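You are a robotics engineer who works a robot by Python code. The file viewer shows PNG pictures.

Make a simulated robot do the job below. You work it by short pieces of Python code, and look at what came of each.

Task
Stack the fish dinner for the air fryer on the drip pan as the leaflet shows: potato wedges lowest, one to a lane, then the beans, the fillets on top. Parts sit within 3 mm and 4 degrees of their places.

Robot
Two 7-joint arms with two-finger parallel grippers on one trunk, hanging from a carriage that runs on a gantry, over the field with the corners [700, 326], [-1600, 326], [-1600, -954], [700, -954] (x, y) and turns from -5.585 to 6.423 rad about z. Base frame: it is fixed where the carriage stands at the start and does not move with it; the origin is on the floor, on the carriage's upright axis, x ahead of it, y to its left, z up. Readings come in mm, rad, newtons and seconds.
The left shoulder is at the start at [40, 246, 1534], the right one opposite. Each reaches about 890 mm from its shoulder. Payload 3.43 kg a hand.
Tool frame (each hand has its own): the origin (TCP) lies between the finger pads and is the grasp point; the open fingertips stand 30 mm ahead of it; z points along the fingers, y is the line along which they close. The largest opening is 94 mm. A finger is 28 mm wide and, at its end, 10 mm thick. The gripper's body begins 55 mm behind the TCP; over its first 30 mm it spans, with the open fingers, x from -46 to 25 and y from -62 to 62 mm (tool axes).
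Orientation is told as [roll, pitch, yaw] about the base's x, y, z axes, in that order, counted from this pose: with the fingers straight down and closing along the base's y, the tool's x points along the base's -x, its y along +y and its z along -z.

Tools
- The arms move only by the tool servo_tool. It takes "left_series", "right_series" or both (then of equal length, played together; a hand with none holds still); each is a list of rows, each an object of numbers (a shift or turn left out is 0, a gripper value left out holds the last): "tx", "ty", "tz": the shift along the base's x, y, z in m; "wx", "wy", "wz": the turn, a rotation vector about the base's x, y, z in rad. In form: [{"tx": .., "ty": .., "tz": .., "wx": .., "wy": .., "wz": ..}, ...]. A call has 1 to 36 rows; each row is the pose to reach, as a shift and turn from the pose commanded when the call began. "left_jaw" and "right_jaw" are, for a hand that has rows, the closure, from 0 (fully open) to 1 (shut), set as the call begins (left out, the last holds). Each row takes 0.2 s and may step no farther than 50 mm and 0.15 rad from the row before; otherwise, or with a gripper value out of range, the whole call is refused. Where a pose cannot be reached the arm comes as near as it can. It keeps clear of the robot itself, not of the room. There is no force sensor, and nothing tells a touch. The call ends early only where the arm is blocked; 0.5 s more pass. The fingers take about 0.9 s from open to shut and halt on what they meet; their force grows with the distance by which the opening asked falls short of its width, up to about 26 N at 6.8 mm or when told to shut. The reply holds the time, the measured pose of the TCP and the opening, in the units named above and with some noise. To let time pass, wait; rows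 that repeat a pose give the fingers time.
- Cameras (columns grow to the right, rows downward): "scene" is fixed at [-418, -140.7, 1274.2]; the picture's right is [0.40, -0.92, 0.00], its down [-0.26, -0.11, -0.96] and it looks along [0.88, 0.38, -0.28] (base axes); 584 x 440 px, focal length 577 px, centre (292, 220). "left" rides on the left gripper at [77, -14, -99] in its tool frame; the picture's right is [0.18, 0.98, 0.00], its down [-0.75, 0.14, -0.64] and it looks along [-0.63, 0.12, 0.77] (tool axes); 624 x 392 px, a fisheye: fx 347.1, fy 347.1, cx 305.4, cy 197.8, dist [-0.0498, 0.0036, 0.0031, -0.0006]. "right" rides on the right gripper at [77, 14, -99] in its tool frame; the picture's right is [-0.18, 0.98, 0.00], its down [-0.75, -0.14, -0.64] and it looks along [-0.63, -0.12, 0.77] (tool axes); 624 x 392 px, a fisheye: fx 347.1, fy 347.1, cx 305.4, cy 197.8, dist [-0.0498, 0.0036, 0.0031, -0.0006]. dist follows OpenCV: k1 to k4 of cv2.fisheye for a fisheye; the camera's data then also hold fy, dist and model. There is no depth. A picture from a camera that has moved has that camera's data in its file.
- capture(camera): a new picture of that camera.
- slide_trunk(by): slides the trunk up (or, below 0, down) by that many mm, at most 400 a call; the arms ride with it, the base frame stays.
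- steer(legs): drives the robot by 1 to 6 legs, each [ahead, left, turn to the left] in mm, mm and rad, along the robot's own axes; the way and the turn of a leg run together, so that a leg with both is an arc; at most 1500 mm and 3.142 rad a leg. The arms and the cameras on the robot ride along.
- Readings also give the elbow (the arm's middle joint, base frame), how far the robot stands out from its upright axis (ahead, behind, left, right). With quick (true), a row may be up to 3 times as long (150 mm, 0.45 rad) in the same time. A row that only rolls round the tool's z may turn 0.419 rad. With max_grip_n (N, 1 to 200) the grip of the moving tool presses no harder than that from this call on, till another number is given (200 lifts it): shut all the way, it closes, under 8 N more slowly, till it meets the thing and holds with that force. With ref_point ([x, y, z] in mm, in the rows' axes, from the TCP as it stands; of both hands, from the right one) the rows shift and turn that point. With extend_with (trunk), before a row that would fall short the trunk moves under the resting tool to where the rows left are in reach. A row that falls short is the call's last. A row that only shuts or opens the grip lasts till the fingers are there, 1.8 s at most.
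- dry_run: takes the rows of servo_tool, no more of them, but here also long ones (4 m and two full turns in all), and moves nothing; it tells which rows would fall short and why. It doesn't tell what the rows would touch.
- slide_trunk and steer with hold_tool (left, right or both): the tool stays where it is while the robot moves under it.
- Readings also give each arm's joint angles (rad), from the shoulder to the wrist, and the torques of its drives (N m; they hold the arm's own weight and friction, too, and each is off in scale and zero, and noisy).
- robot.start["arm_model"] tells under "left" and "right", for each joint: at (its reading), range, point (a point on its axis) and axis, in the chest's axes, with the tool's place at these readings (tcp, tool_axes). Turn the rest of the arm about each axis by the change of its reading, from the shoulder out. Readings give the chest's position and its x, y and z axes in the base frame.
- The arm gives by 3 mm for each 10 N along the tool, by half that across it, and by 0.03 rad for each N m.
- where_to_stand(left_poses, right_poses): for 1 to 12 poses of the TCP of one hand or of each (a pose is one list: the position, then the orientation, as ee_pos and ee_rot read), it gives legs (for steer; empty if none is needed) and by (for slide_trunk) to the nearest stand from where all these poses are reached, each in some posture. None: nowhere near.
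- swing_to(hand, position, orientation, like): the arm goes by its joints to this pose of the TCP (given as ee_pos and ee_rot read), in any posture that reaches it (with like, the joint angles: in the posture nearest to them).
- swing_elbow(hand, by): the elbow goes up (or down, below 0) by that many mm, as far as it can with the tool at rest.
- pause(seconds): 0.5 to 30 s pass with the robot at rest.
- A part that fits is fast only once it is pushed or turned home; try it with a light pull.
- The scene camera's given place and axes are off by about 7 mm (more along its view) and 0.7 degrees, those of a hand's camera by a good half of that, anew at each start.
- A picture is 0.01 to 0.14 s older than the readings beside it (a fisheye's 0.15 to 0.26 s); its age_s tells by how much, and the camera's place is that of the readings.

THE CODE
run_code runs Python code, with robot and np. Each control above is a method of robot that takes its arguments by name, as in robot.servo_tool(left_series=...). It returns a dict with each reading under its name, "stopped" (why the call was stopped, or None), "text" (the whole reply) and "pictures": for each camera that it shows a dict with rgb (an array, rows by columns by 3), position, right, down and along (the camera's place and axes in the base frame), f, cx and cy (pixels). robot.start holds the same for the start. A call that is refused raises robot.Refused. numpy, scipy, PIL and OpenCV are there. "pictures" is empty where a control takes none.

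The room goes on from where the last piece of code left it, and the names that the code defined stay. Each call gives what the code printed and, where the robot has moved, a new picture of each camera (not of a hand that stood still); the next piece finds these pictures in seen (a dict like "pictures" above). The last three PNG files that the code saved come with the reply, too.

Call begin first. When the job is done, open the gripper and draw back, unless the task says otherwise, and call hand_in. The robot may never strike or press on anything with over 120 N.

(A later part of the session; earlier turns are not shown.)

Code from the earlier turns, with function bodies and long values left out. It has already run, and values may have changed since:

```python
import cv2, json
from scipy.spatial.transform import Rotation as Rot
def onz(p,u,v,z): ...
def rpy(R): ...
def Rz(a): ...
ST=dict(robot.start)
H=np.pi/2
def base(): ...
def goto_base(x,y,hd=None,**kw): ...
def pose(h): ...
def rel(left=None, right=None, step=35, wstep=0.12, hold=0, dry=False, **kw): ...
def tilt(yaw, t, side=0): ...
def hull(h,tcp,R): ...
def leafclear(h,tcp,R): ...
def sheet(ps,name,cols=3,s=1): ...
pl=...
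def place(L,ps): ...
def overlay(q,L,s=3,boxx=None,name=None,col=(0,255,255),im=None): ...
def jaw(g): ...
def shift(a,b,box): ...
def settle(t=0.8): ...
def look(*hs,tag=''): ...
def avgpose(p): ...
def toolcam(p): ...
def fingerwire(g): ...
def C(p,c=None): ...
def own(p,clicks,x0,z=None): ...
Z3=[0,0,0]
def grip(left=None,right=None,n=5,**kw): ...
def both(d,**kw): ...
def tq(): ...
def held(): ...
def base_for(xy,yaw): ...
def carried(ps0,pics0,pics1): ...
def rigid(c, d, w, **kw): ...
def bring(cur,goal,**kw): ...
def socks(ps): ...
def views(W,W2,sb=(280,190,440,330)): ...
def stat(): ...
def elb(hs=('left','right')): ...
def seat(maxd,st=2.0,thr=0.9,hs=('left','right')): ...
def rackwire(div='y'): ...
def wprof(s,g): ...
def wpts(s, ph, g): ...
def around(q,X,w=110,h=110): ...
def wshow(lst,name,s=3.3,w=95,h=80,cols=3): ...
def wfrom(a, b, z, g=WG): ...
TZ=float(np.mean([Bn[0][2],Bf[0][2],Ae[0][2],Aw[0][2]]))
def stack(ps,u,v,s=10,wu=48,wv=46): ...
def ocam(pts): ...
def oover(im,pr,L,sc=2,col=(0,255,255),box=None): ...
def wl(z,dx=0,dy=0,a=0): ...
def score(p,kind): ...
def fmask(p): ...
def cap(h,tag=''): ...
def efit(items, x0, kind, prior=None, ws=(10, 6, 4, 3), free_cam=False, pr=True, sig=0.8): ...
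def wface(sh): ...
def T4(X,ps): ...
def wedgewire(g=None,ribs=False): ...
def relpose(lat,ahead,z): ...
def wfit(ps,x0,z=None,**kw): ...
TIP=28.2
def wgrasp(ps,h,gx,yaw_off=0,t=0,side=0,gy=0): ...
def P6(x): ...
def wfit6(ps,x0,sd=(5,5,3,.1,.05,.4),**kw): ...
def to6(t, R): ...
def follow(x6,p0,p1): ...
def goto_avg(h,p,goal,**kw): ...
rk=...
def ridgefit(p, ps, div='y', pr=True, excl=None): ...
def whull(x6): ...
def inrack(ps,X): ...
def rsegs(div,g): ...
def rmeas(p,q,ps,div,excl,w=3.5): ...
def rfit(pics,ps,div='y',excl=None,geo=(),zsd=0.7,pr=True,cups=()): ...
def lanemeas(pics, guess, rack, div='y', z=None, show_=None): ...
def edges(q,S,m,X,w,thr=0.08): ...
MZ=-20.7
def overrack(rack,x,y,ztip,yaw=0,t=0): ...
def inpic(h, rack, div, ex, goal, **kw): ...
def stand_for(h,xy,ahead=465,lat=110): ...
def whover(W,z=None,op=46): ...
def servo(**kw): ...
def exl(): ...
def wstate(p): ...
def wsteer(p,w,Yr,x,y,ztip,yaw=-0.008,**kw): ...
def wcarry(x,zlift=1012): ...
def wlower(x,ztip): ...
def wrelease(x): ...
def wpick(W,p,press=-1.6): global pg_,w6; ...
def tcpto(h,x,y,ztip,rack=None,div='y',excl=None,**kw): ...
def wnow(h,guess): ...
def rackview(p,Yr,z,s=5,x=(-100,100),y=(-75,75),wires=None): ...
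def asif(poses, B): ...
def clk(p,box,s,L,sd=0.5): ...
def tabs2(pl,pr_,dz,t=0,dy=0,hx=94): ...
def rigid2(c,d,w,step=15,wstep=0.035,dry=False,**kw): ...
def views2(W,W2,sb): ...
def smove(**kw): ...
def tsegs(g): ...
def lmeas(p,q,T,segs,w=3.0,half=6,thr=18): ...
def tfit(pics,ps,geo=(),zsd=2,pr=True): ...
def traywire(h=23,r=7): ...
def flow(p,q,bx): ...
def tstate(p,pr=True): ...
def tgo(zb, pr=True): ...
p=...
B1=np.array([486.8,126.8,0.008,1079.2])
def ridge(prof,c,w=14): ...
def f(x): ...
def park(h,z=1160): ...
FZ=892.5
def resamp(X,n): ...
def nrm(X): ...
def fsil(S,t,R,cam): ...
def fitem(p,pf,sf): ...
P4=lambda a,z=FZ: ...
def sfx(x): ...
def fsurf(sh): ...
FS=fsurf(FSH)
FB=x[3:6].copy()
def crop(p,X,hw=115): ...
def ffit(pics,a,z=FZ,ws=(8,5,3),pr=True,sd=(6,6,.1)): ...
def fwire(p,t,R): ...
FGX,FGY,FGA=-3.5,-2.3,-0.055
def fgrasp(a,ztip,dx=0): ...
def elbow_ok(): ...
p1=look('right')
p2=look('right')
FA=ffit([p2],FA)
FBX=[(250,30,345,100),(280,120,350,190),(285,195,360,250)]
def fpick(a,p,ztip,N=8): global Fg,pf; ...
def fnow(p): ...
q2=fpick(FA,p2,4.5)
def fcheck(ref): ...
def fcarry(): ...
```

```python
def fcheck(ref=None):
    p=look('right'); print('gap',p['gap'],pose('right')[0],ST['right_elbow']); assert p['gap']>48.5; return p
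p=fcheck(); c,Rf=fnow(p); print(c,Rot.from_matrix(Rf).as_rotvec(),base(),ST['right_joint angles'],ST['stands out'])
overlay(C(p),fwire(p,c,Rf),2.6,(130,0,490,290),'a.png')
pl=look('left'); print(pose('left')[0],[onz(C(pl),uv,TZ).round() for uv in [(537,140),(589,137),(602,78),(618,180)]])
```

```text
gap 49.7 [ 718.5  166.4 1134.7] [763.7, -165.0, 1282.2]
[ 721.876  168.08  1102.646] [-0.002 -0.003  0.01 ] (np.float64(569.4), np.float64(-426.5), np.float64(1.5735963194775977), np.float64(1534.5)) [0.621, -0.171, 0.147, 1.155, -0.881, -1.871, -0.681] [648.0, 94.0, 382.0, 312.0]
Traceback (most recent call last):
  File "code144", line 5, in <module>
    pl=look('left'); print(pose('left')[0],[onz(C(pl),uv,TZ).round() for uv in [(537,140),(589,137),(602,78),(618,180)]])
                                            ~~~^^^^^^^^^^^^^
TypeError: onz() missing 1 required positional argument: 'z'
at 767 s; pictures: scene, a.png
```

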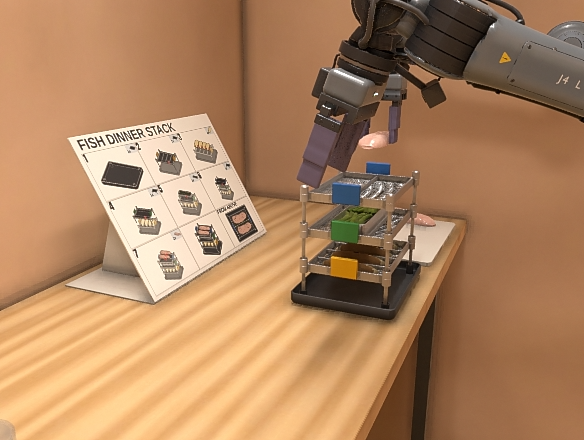

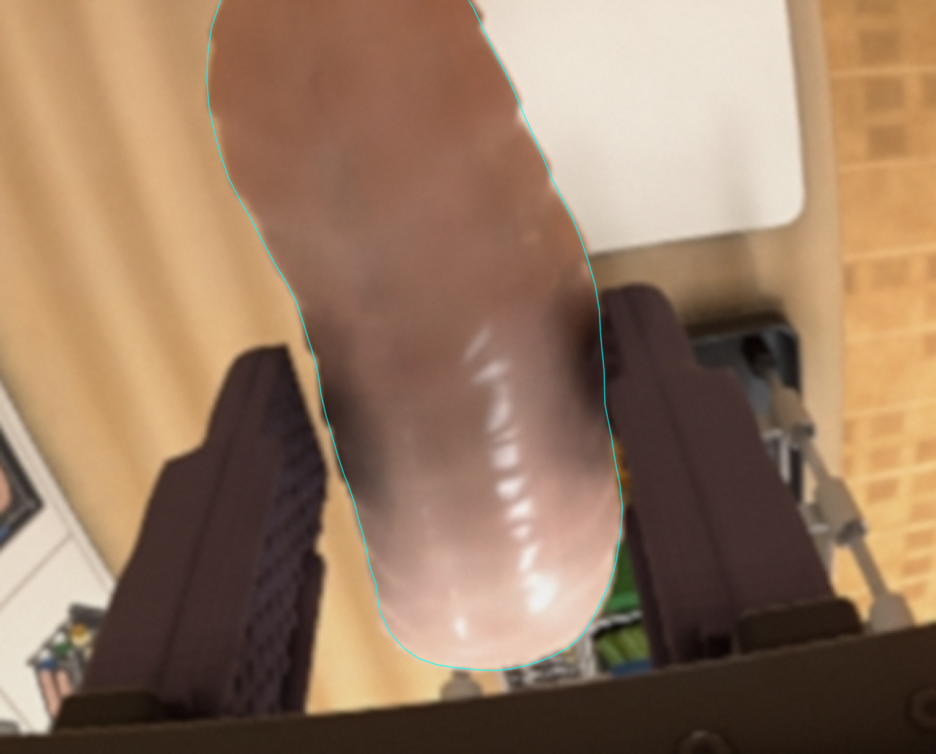

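```python
ob=[onz(C(pl),u,v,TZ).round() for u,v in [(537,140),(589,137),(602,78),(618,180)]]; print(pose('left')[0],ob)
assert all(o[0]<-110 for o in ob[1:])
FT={1:np.array([-0.6,32.25]),-1:np.array([-0.6,-31.45])}
g=rk(B1,*FT[1]); bx,by,bh,_=base(); goto_base(bx+g[0]-c[0],by+g[1]-c[1])
FPL=[]
def fhulls(p): return [fwire(p,rk(B1,a[0],a[1],MZ),Rz(B1[2]+a[2]))[0] for a in FPL]
def fstate(lane,show=None):
    p=look('right'); c,Rf=fnow(p); assert p['gap']>48.5
    Br,_=rfit([p],B1,'b',fwire(p,c,Rf)+fhulls(p),zsd=.5); w=Rot.from_matrix(Rf).as_rotvec(); t,R=avgpose(p)
    print('fillet',inrack(Br,c).round(2),'vs B1',inrack(B1,c).round(2),'rot',(w-[0,0,B1[2]]).round(4),'tips',round(t[2]-TIP-B1[3],1),'elb',elb(['right']),'gap',p['gap'])
    if show:
        im=overlay(C(p),fwire(p,c,Rf),2.6,(0,0,624,290)); overlay(C(p),place(rackwire('b'),Br),2.6,(0,0,624,290),show,col=(255,0,0),im=im)
    return p,c,Rf,Br
p,c,Rf,Br=fstate(1,'a.png')
```

```text
[ 248.9  101.9 1158.4] [array([-151.,  285.,  883.]), array([-256.,  231.,  883.]), array([-168.,  118.,  883.]), array([-483.,  300.,  883.])]
rack [ 486.792  127.609    0.013 1079.324] [6] rms 0.26
fillet [-3.54 31.28 23.07] vs B1 [-3.69 32.07 23.19] rot [-0.001 -0.003  0.002] tips 27.5 elb [9.88] gap 49.7
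at 770 s; pictures: scene, right, left, a.png
```

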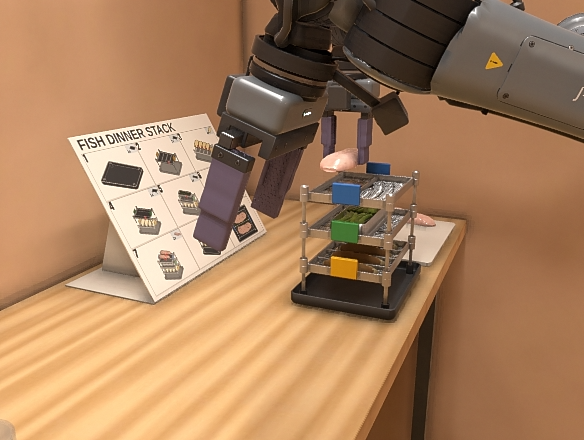

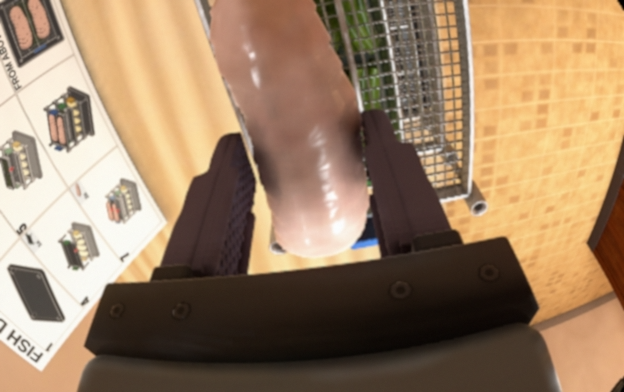

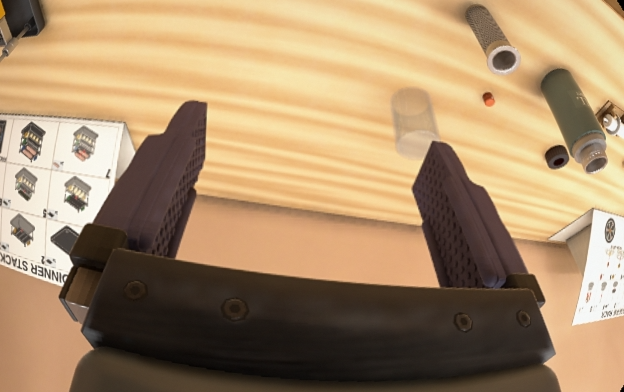

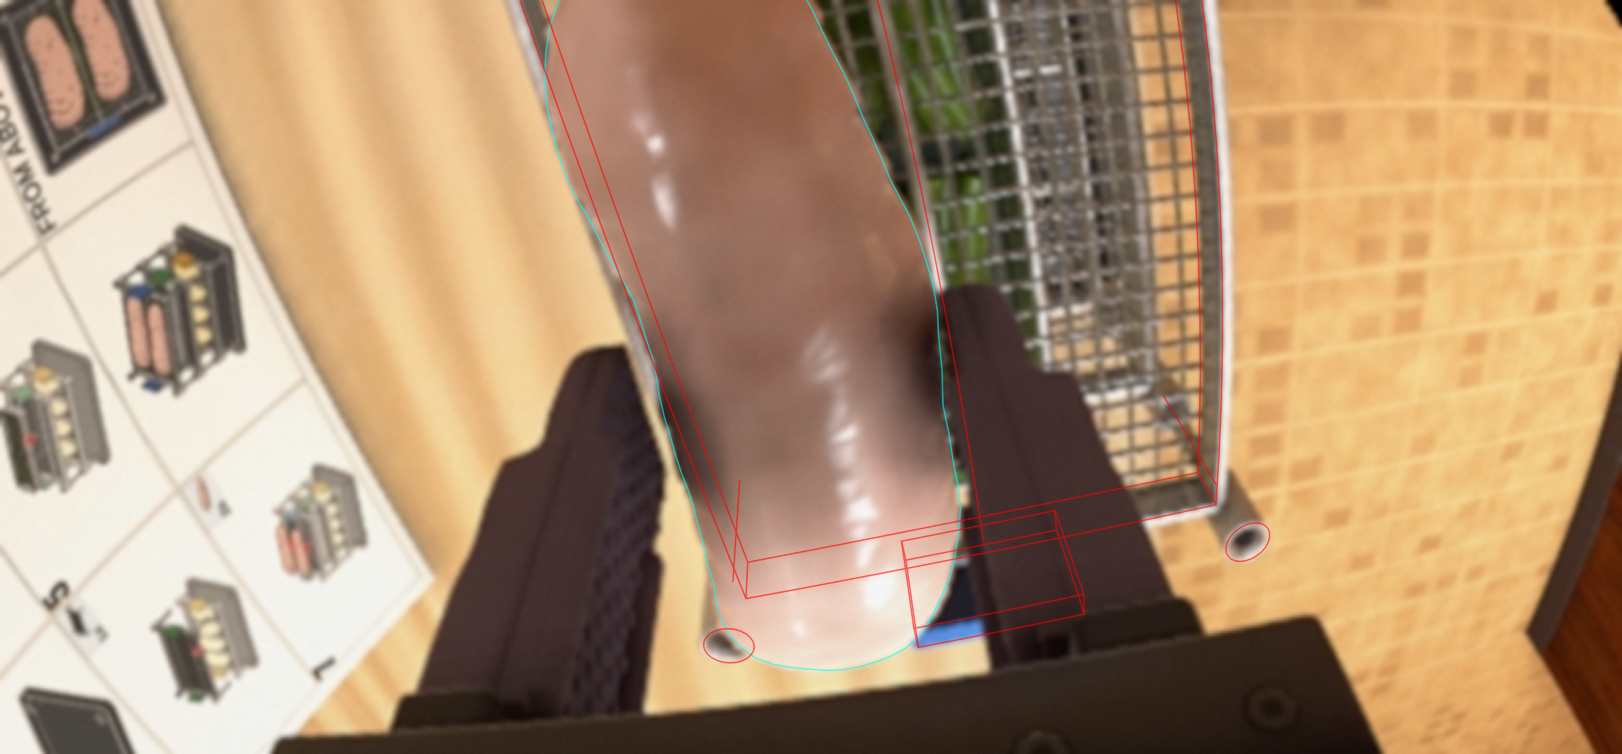

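```python
def fsteer(lane,st,ztip,step=7):
    p,c,Rf,Br=st; Bm=0.65*Br+0.35*B1; Bm[2]=B1[2]; Bm[3]=B1[3]; t,R=avgpose(p)
    d=rk(Bm,*FT[lane])-c; d[2]=B1[3]+ztip+TIP-t[2]; w=np.array([0,0,B1[2]])-Rot.from_matrix(Rf).as_rotvec()
    d=d-np.r_[np.cross(w,c-t)[:2],0]; rel(right=(d,w),step=step)
st=(p,c,Rf,Br)
for z in (8,-3,-7,-9):
    fsteer(1,st,z); st=fstate(1,'a.png')
```

```text
rack [ 486.799  128.008    0.011 1079.303] [7] rms 0.13
fillet [-1.14 32.08  3.86] vs B1 [-1.22 33.28  3.96] rot [-0.002 -0.003  0.001] tips 8.2 elb [9.6] gap 49.7
rack [ 486.804  126.99     0.012 1079.366] [8] rms 0.23
fillet [ 0.76 31.68 -7.25] vs B1 [ 0.63 31.87 -7.08] rot [-0.001 -0.004  0.002] tips -2.8 elb [10.13] gap 49.7
rack [ 486.656  127.565    0.009 1078.777] [8] rms 0.35
fillet [ -0.47  31.99 -12.09] vs B1 [ -0.65  32.76 -12.51] rot [0.003 0.008 0.001] tips -8.2 elb [9.93] gap 49.7
rack [ 486.701  128.364    0.009 1078.894] [8] rms 0.17
fillet [ -0.25  31.89 -12.28] vs B1 [ -0.38  33.46 -12.58] rot [-0.001 -0.004 -0.008] tips -8.3 elb [9.52] gap 49.7
at 775 s; pictures: scene, right, a.png
```

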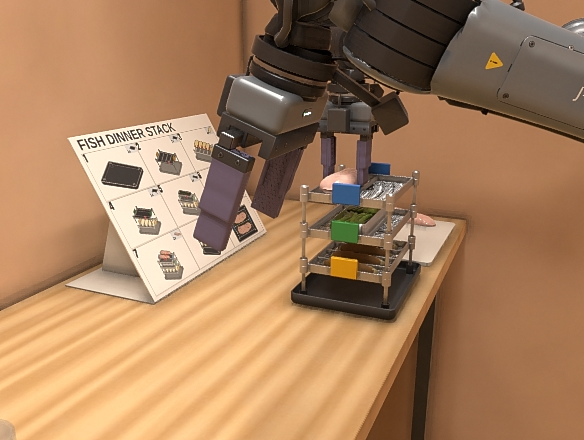

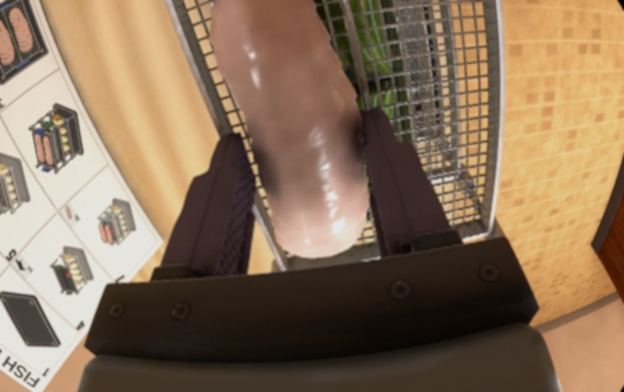

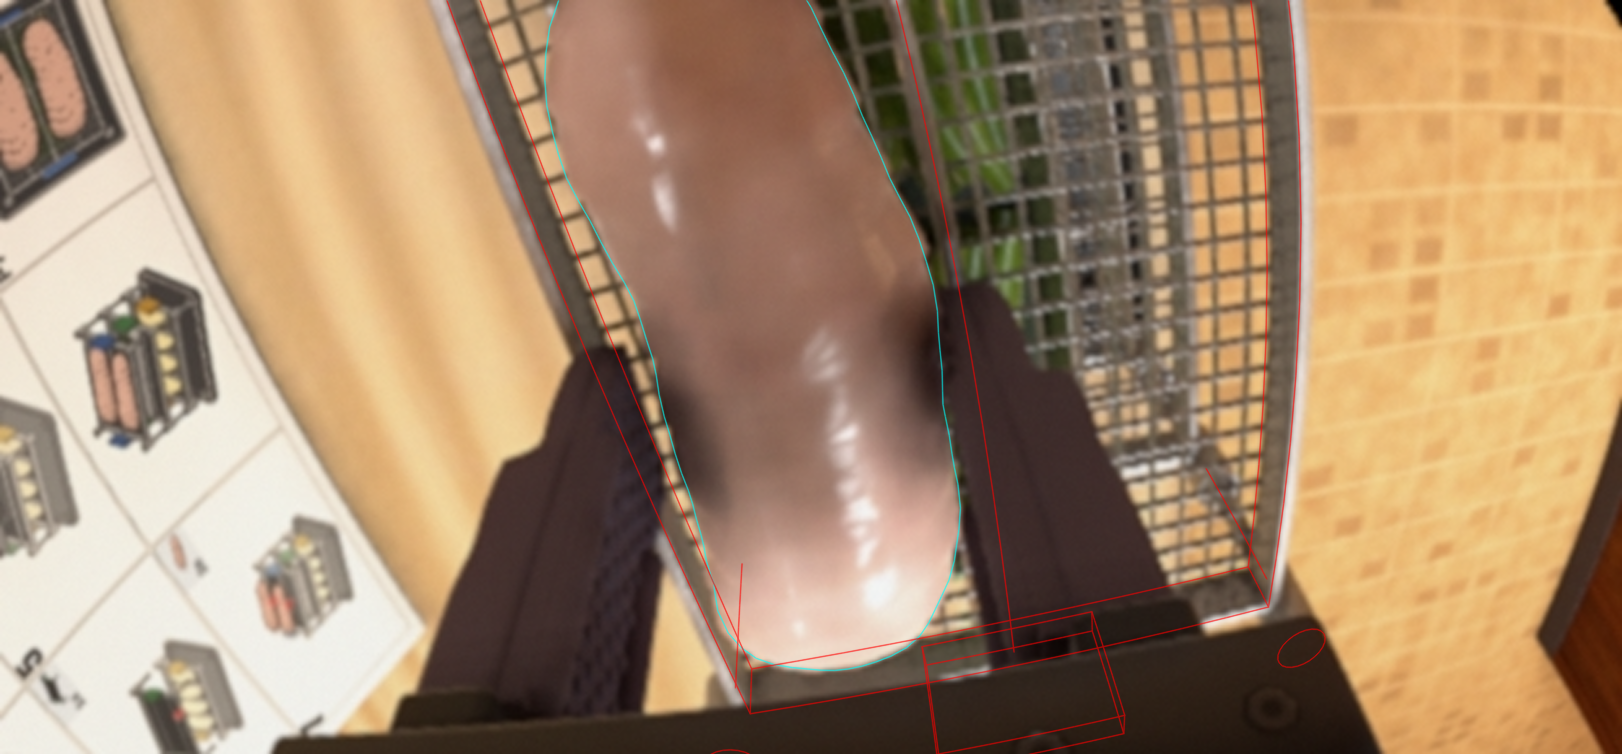

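```python
rel(right=([0,0.2,-1],[0,0,0.005])); st=fstate(1)
def frelease():
    grip(right=jaw(55),n=6); rel(right=([0,0,38],Z3),step=7)
frelease()
def fmeas(p,guess,show=None):
    out=[]; W=[]
    ex=[fwire(p,rk(B1,a[0],a[1],MZ),Rz(B1[2]+a[2]))[0] for a in guess]
    Br,_=rfit([p],B1,'b',ex,zsd=1,pr=True)
    for a in guess:
        b=ffit([p],[*rk(Br,a[0],a[1])[:2],Br[2]+a[2]],z=Br[3]+MZ,pr=False,ws=(6,4,3)); q=inrack(Br,[b[0],b[1],0]); out.append([q[0],q[1],b[2]-Br[2]]); W+=fwire(p,*P4(b,Br[3]+MZ))
    print(np.round(out,3).tolist())
    im=overlay(C(p),W,2.3,(100,0,510,280)); return np.array(out),overlay(C(p),place(rackwire('b'),Br),2.3,(100,0,510,280),col=(255,0,0),im=im),Br
FPL=[(-0.6,32.2,0)]; ims=[]
for pos,R_ in [(rk(B1,25,32,62),tilt(np.pi,-0.1)),(rk(B1,38,15,72),tilt(np.pi,-0.2))]:
    smove(right=(pos,R_),right_jaw=0,step=15); p=look('right'); m,im,Br=fmeas(p,FPL); ims.append(im)
sheet(ims,'a.png',2)
```

```text
rack [ 486.704  127.401    0.011 1078.996] [8] rms 0.35
fillet [ -1.    32.8  -13.49] vs B1 [ -1.18  33.4  -13.7 ] rot [-0.001 -0.002  0.001] tips -9.4 elb [9.95] gap 49.7
rack [ 486.766  126.852    0.01  1079.956] [15] rms 0.12
[[-1.202, 32.27, -0.004]]
rack [ 486.703  128.002    0.01  1079.756] [11] rms 0.17
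[[-1.161, 32.518, -0.006]]
at 784 s; pictures: scene, right, a.png
```

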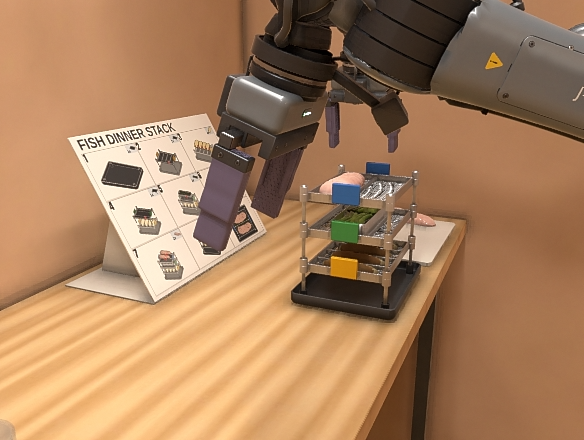

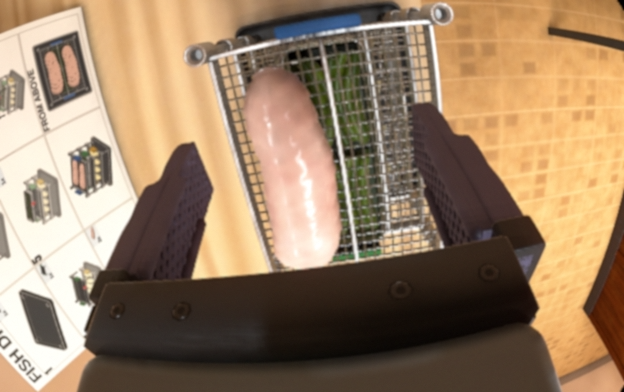

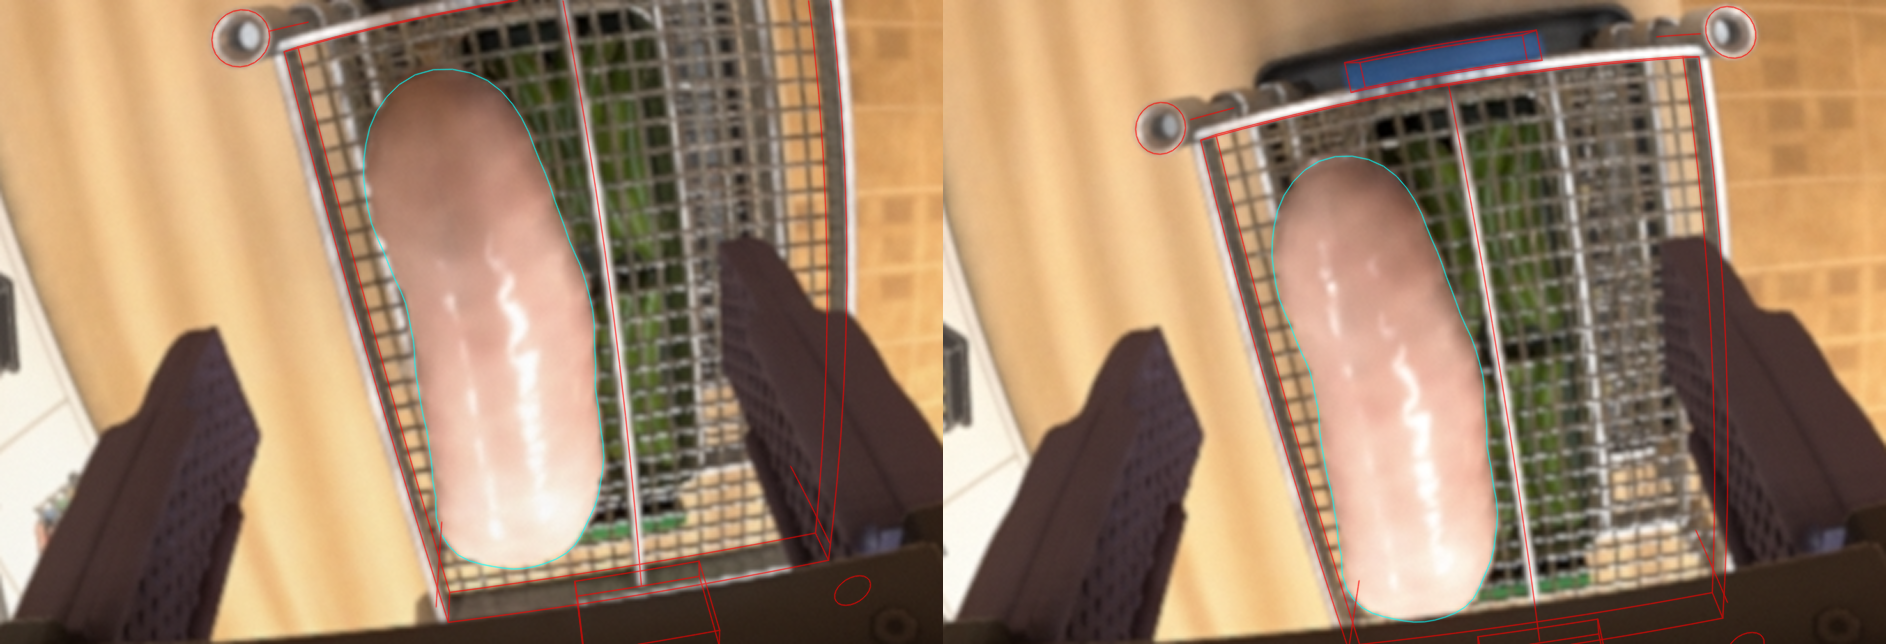

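```python
FPL=[(-1.2,32.4,-0.005)]
smove(right=(relpose(-160,590,1145),tilt(np.pi,0)))
bx,by,bh,_=base(); t,_=pose('right'); goto_base(bx+745-t[0],by,H)
smove(right=(relpose(-170,540,1020),tilt(np.pi,0)),step=20); elbow_ok()
smove(right=(relpose(-170,520,1020),tilt(H,0))); elbow_ok()
print(ST['right_elbow'],ST['right_joint angles'],ST['stands out'])
hd=np.radians(66); g=fgrasp(FB,0,10)[0]; o=Rz(hd)@[520,-170,0]; print(g[:2]-o[:2], Rz(hd)@[530,320,0]+np.r_[g[:2]-o[:2],0])
print(leafclear('left',Rz(hd)@[530,320,0]+np.r_[g[:2]-o[:2],1160],tilt(hd,0.35)))
goto_base(g[0]-o[0],g[1]-o[1],hd); elbow_ok()
print(base(),ST['right_elbow'],ST['left_elbow'],ST['stands out'],pose('right')[0],pose('left')[0])
```

```text
[813.1, -272.2, 1219.0] [0.279, -0.045, -0.124, 1.36, -0.143, -1.644, 0.274] [568.0, 94.0, 382.0, 306.0]
[ 540.991 -273.265] [464.227 341.07    0.   ]
(np.float64(147.79604159507642), np.float64(1127.0182493102022))
(np.float64(541.4), np.float64(-274.8), np.float64(1.153272582953274), np.float64(1534.1)) [812.9, -218.6, 1217.9] [399.2, -51.7, 1214.0] [568.0, 94.0, 382.0, 306.0] [ 905.1  130.7 1022.4] [ 464.4  338.4 1157.7]
at 794 s; pictures: scene, right, left
```

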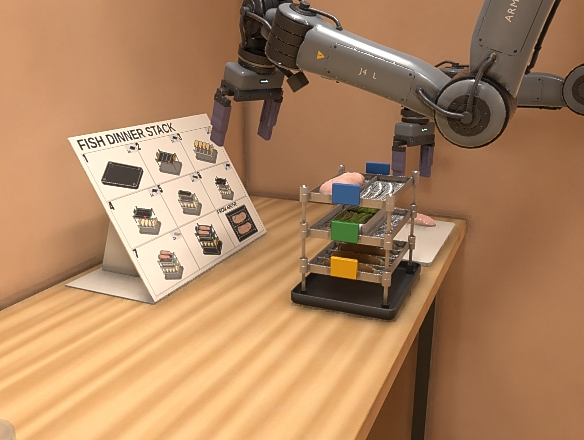

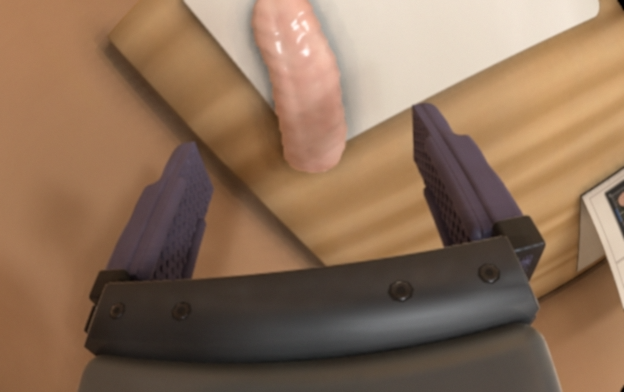

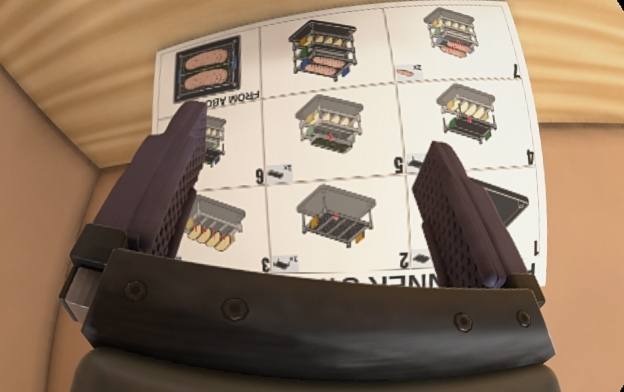

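```python
print(hull('right',*fgrasp(FB,4.5)).max(0))
smove(right=fgrasp(FB,60,22),right_jaw=jaw(72),step=15); elbow_ok()
p1=look('right'); a1=ffit([p1],FB)
smove(right=fgrasp(FB,32,14),step=12); elbow_ok()
p2=look('right'); a2=ffit([p2],FB); FB=(a1+a2)/2; print(ST['right_elbow'],ST['right_joint angles'])
sheet([overlay(C(p),fwire(p,*P4(FB)),2.6,(130,0,490,290)) for p in (p1,p2)],'a.png',2)
```

```text
[ 989.826  211.01  1055.099]
fit [912.008, 138.194, -1.948] n [89] rms 0.53
fit [912.465, 137.849, -1.952] n [79] rms 0.62
[820.6, -212.9, 1219.8] [0.302, -0.03, -0.157, 1.138, -0.115, -1.447, 0.29]
at 798 s; pictures: scene, right, a.png
```

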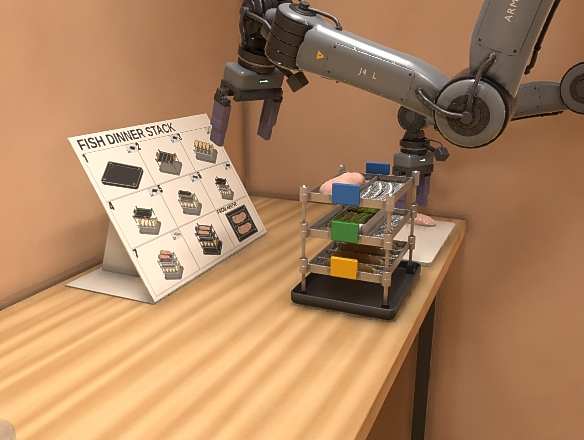

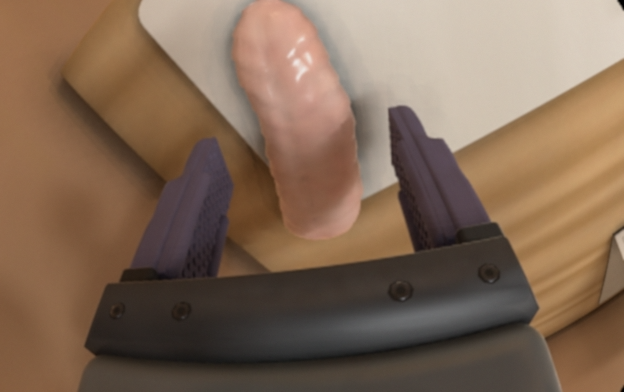

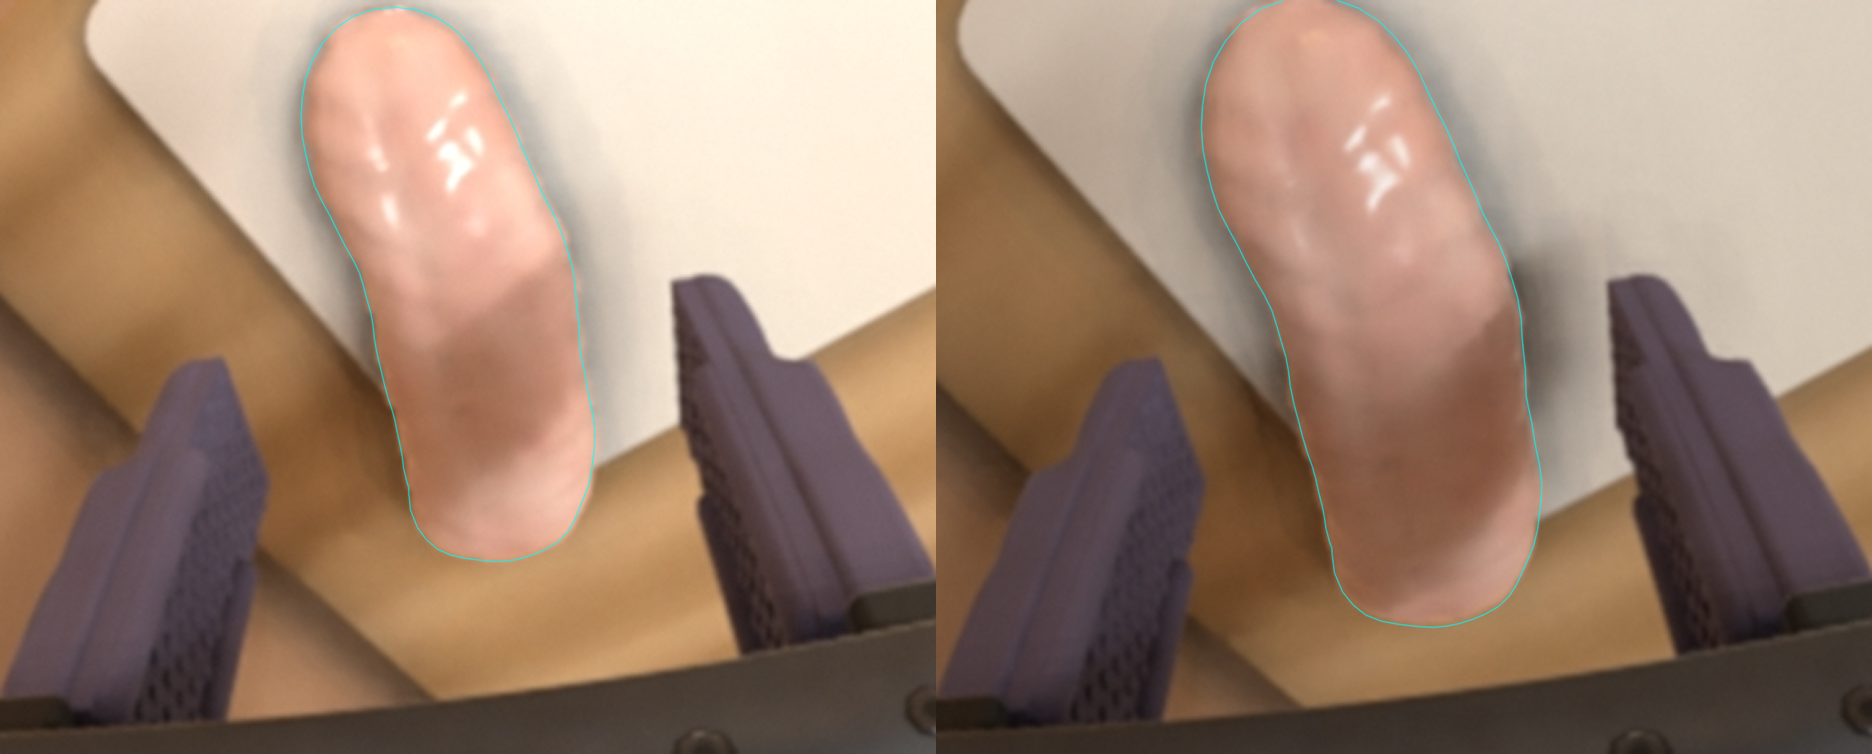

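```python
FGY=-1.3
flow0=flow
def flow(p,q,bx):
    try: return flow0(p,q,bx)
    except cv2.error: return (np.array([np.nan,np.nan]),0)
q2=fpick(FB,p2,4.5)
print(Rz(FB[2]).T@np.r_[Fg[:2]-FB[:2],0])
```

```text
fit [912.517, 138.274, -1.953] n [67] rms 0.68
fit [913.101, 138.138, -1.952] n [73] rms 0.7
tips 4.373302518907508 tcp in fillet [-3.009 -1.742 32.573] [0.001 0.    1.136]
fit [912.892, 138.505, -1.952] n [47] rms 0.68
gap 49.5 moved [-0.209  0.367 -0.   ]
gap 49.1 49.1
[array([ 0.75, -0.31], dtype=float32), array([-0.19,  0.03], dtype=float32), array([ 0.16, -0.43], dtype=float32)]
[array([0.01, 0.02], dtype=float32), array([ 0.04, -0.03], dtype=float32), array([-0.07,  0.03], dtype=float32)]
[-0.692  0.43   0.   ]
at 813 s; pictures: scene, right, a.png
```

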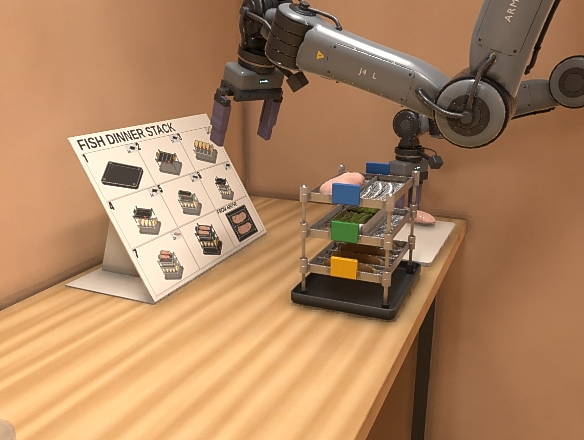

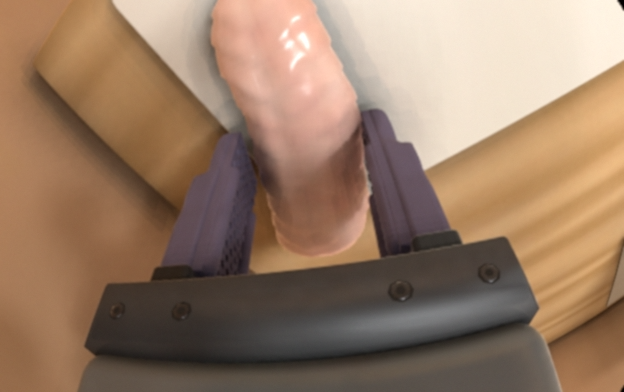

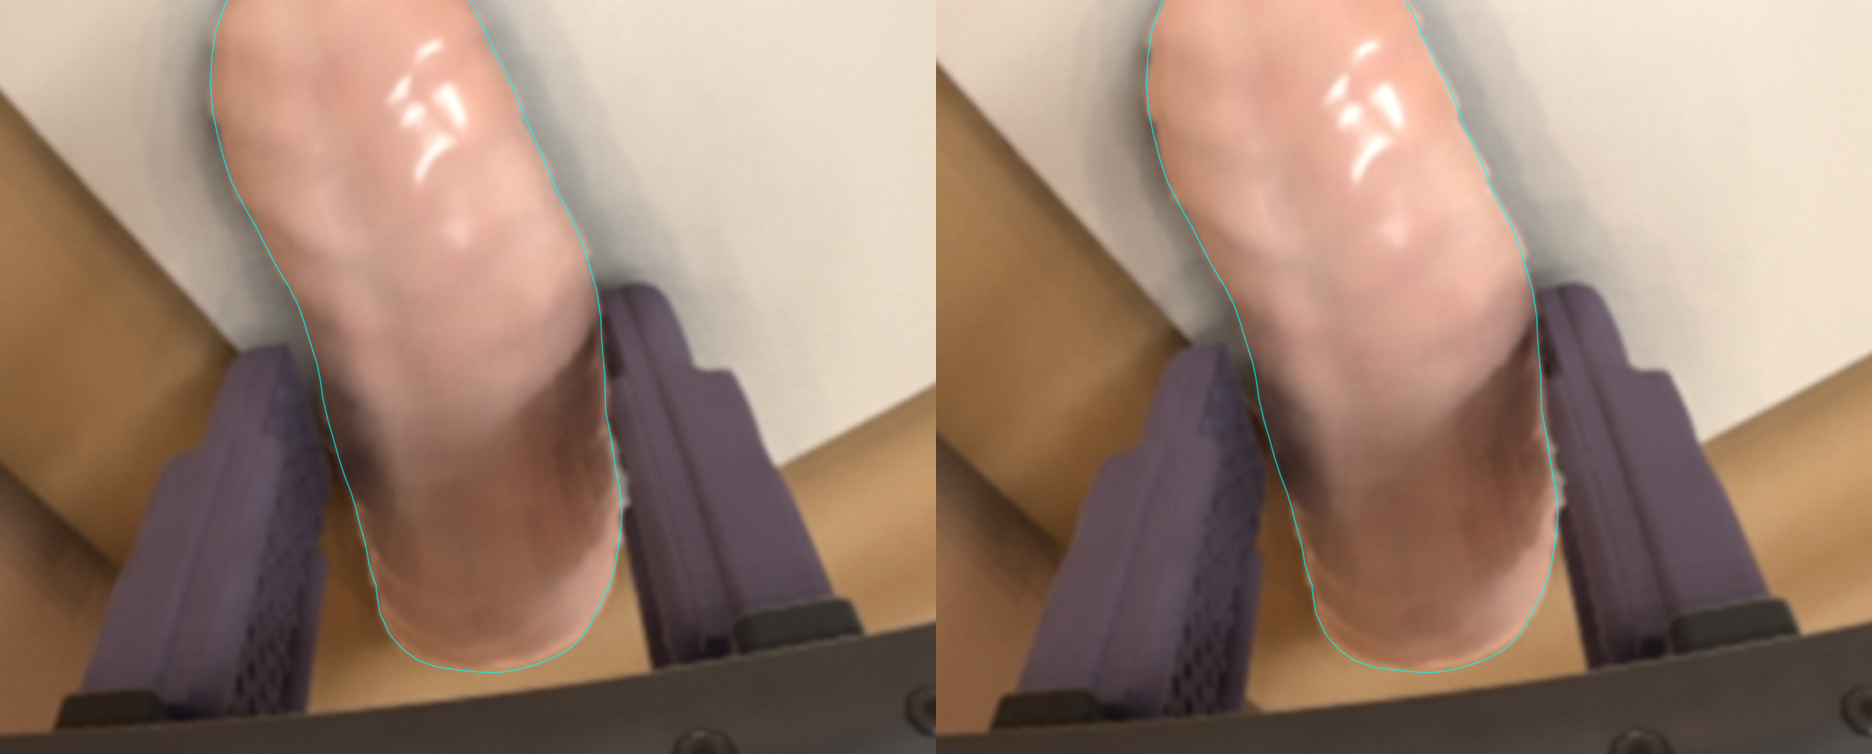

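```python
Fg[:2]+=(Rz(Fg[2])@[0.6,0,0])[:2]
p=fcarry(); c,Rf=fnow(p); print(c,Rot.from_matrix(Rf).as_rotvec())
overlay(C(p),fwire(p,c,Rf),2.6,(130,0,490,290),'a.png');
```

```text
gap 49.1 [746.4 110.5 999.2] [804.6, -245.2, 1224.3]
turn 1.5432068391213667
gap 49.1 [ 729.8  171.1 1134.6] [773.1, -164.3, 1277.6]
[0.613, -0.171, 0.154, 1.169, -0.869, -1.873, -0.709] (np.float64(576.0), np.float64(-421.9), np.float64(1.5694963275272291), np.float64(1533.4))
[ 732.157  172.79  1101.92 ] [-0.003  0.002  0.008]
at 827 s; pictures: scene, right, left, a.png
```

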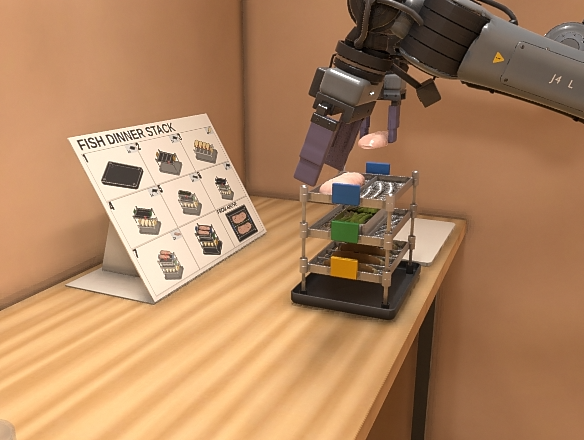

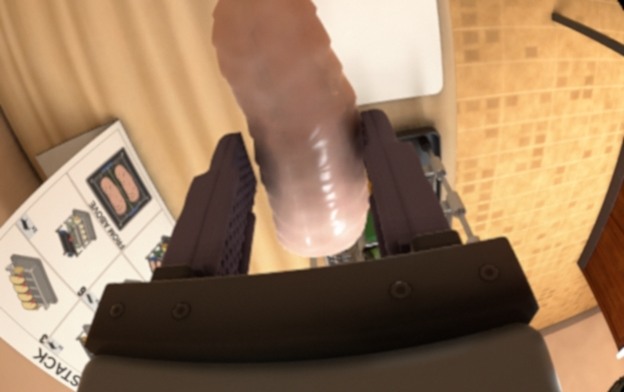

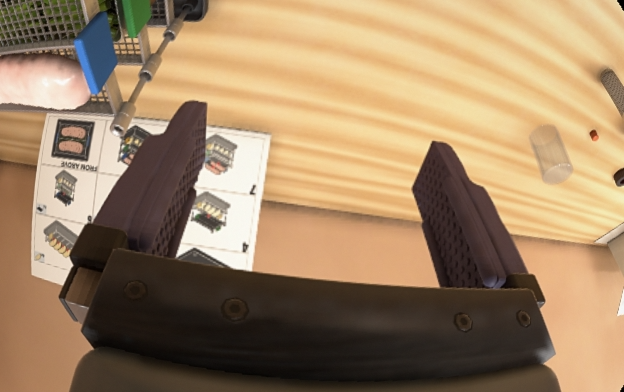

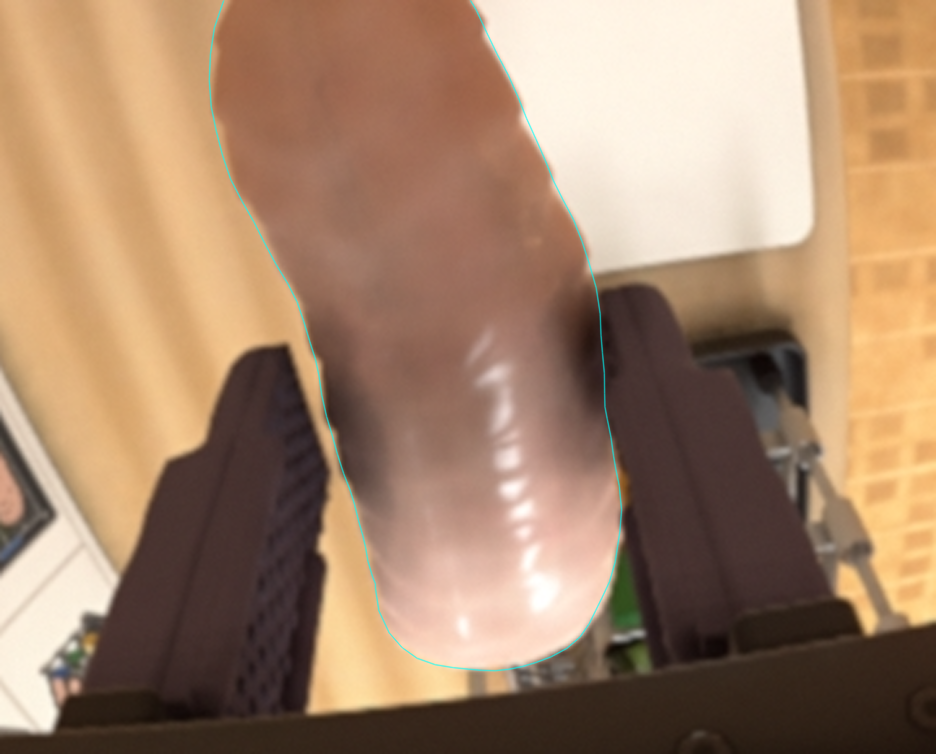

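```python
g=rk(B1,*FT[-1]); bx,by,bh,_=base(); goto_base(bx+g[0]-c[0],by+g[1]-c[1])
st=fstate(-1)
for z in (12,5):
    fsteer(-1,st,z); st=fstate(-1,'a.png')
print(inrack(st[3],avgpose(st[0])[0]))
```

```text
rack [ 486.797  126.926    0.011 1079.201] [5] rms 0.09
fillet [  1.51 -30.63  22.72] vs B1 [  1.6  -30.5   22.72] rot [-0.003  0.001  0.001] tips 27.1 elb [9.41] gap 49.1
rack [ 486.803  126.504    0.012 1079.198] [5] rms 0.08
fillet [ -0.11 -30.97   6.68] vs B1 [  0.01 -31.27   6.68] rot [-0.002  0.001 -0.   ] tips 11.1 elb [10.] gap 49.1
rack [ 486.798  126.876    0.013 1079.201] [5] rms 0.06
fillet [ -1.28 -31.94   1.96] vs B1 [ -1.12 -31.87   1.96] rot [-0.002  0.001  0.   ] tips 6.3 elb [9.46] gap 49.1
[ -4.649 -33.162  34.537]
at 833 s; pictures: scene, right, left, a.png
```

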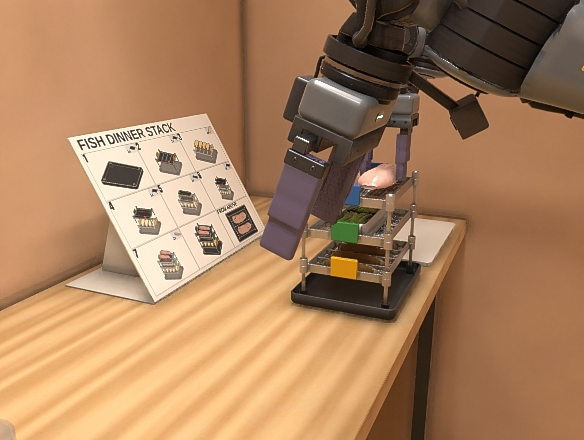

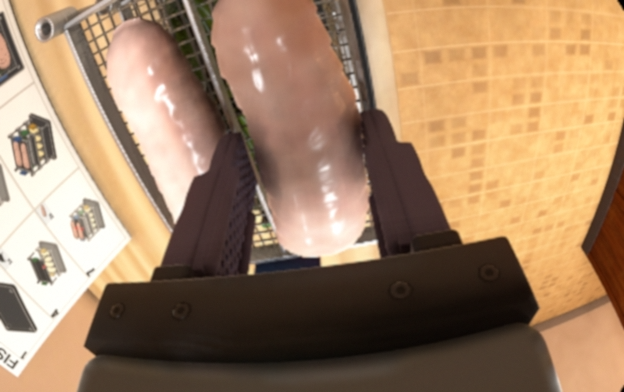

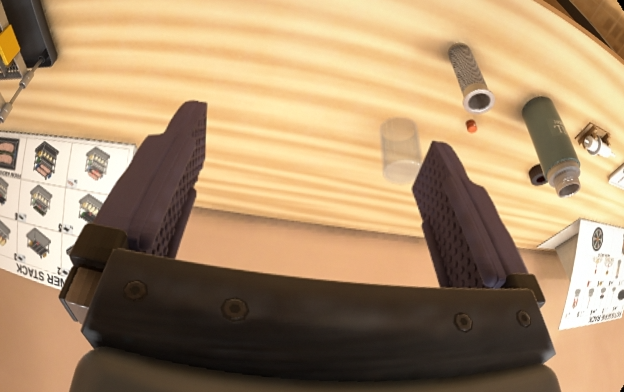

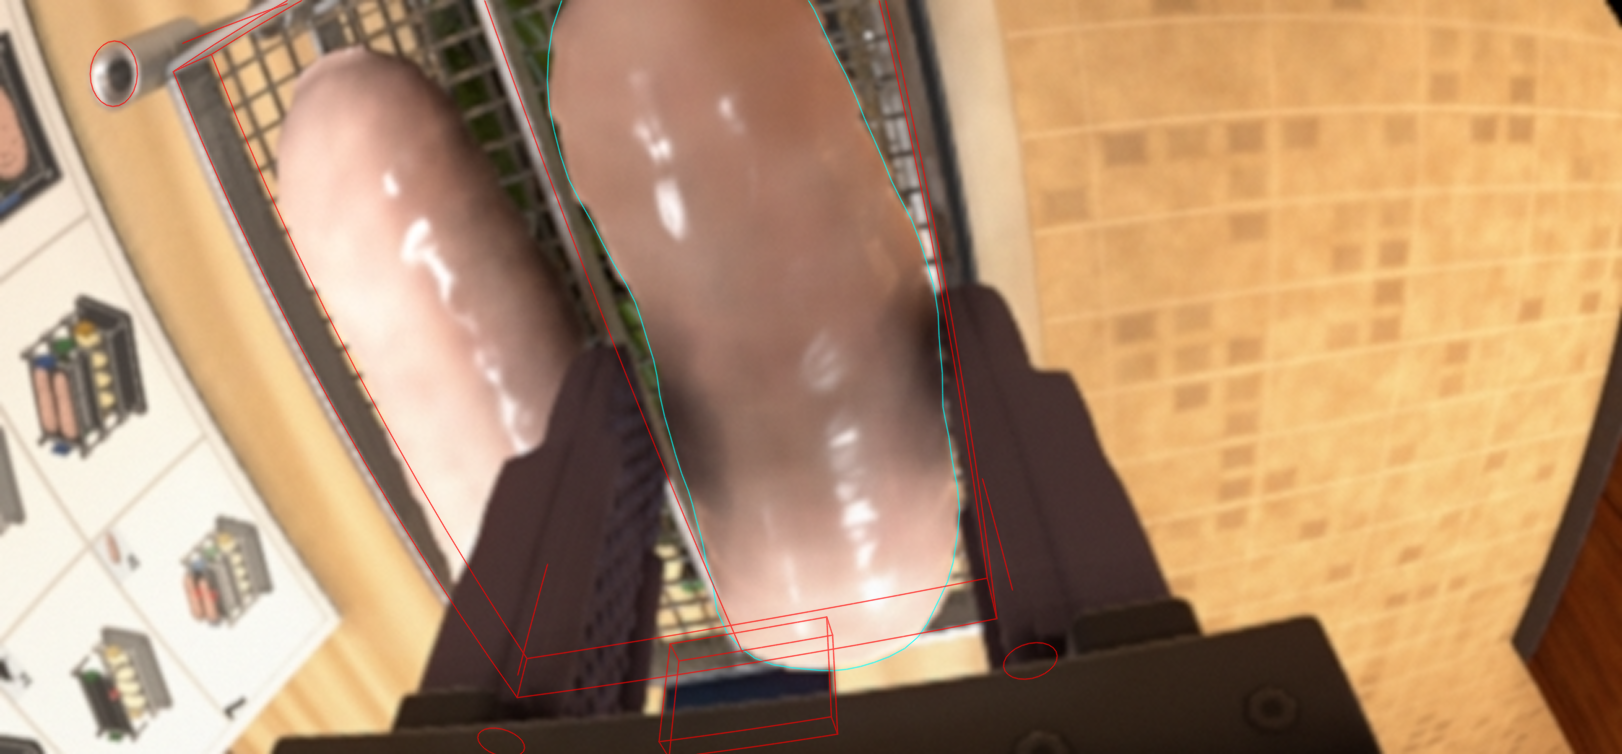

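```python
for z in (-2,-7,-9):
    fsteer(-1,st,z,step=4); st=fstate(-1,'a.png'); print(inrack(st[3],avgpose(st[0])[0]))
```

```text
rack [ 487.545  127.604    0.013 1079.09 ] [5] rms 0.14
fillet [ -0.11 -31.88  -6.17] vs B1 [  0.79 -31.08  -6.28] rot [ 0.005 -0.004 -0.002] tips -1.9 elb [9.96] gap 49.1
[ -3.633 -33.338  26.383]
rack [ 486.542  127.434    0.014 1079.018] [5] rms 0.21
fillet [ -0.75 -31.22 -11.74] vs B1 [ -0.83 -30.59 -11.92] rot [ 0.005 -0.004 -0.001] tips -7.6 elb [10.49] gap 49.1
[ -4.274 -32.689  20.816]
rack [ 486.979  126.312    0.015 1078.904] [6] rms 0.37
fillet [ -0.79 -31.12 -13.44] vs B1 [ -0.4  -31.61 -13.74] rot [-0.005  0.002 -0.001] tips -9.4 elb [9.48] gap 49.1
[ -4.112 -32.227  19.143]
at 838 s; pictures: scene, right, a.png
```

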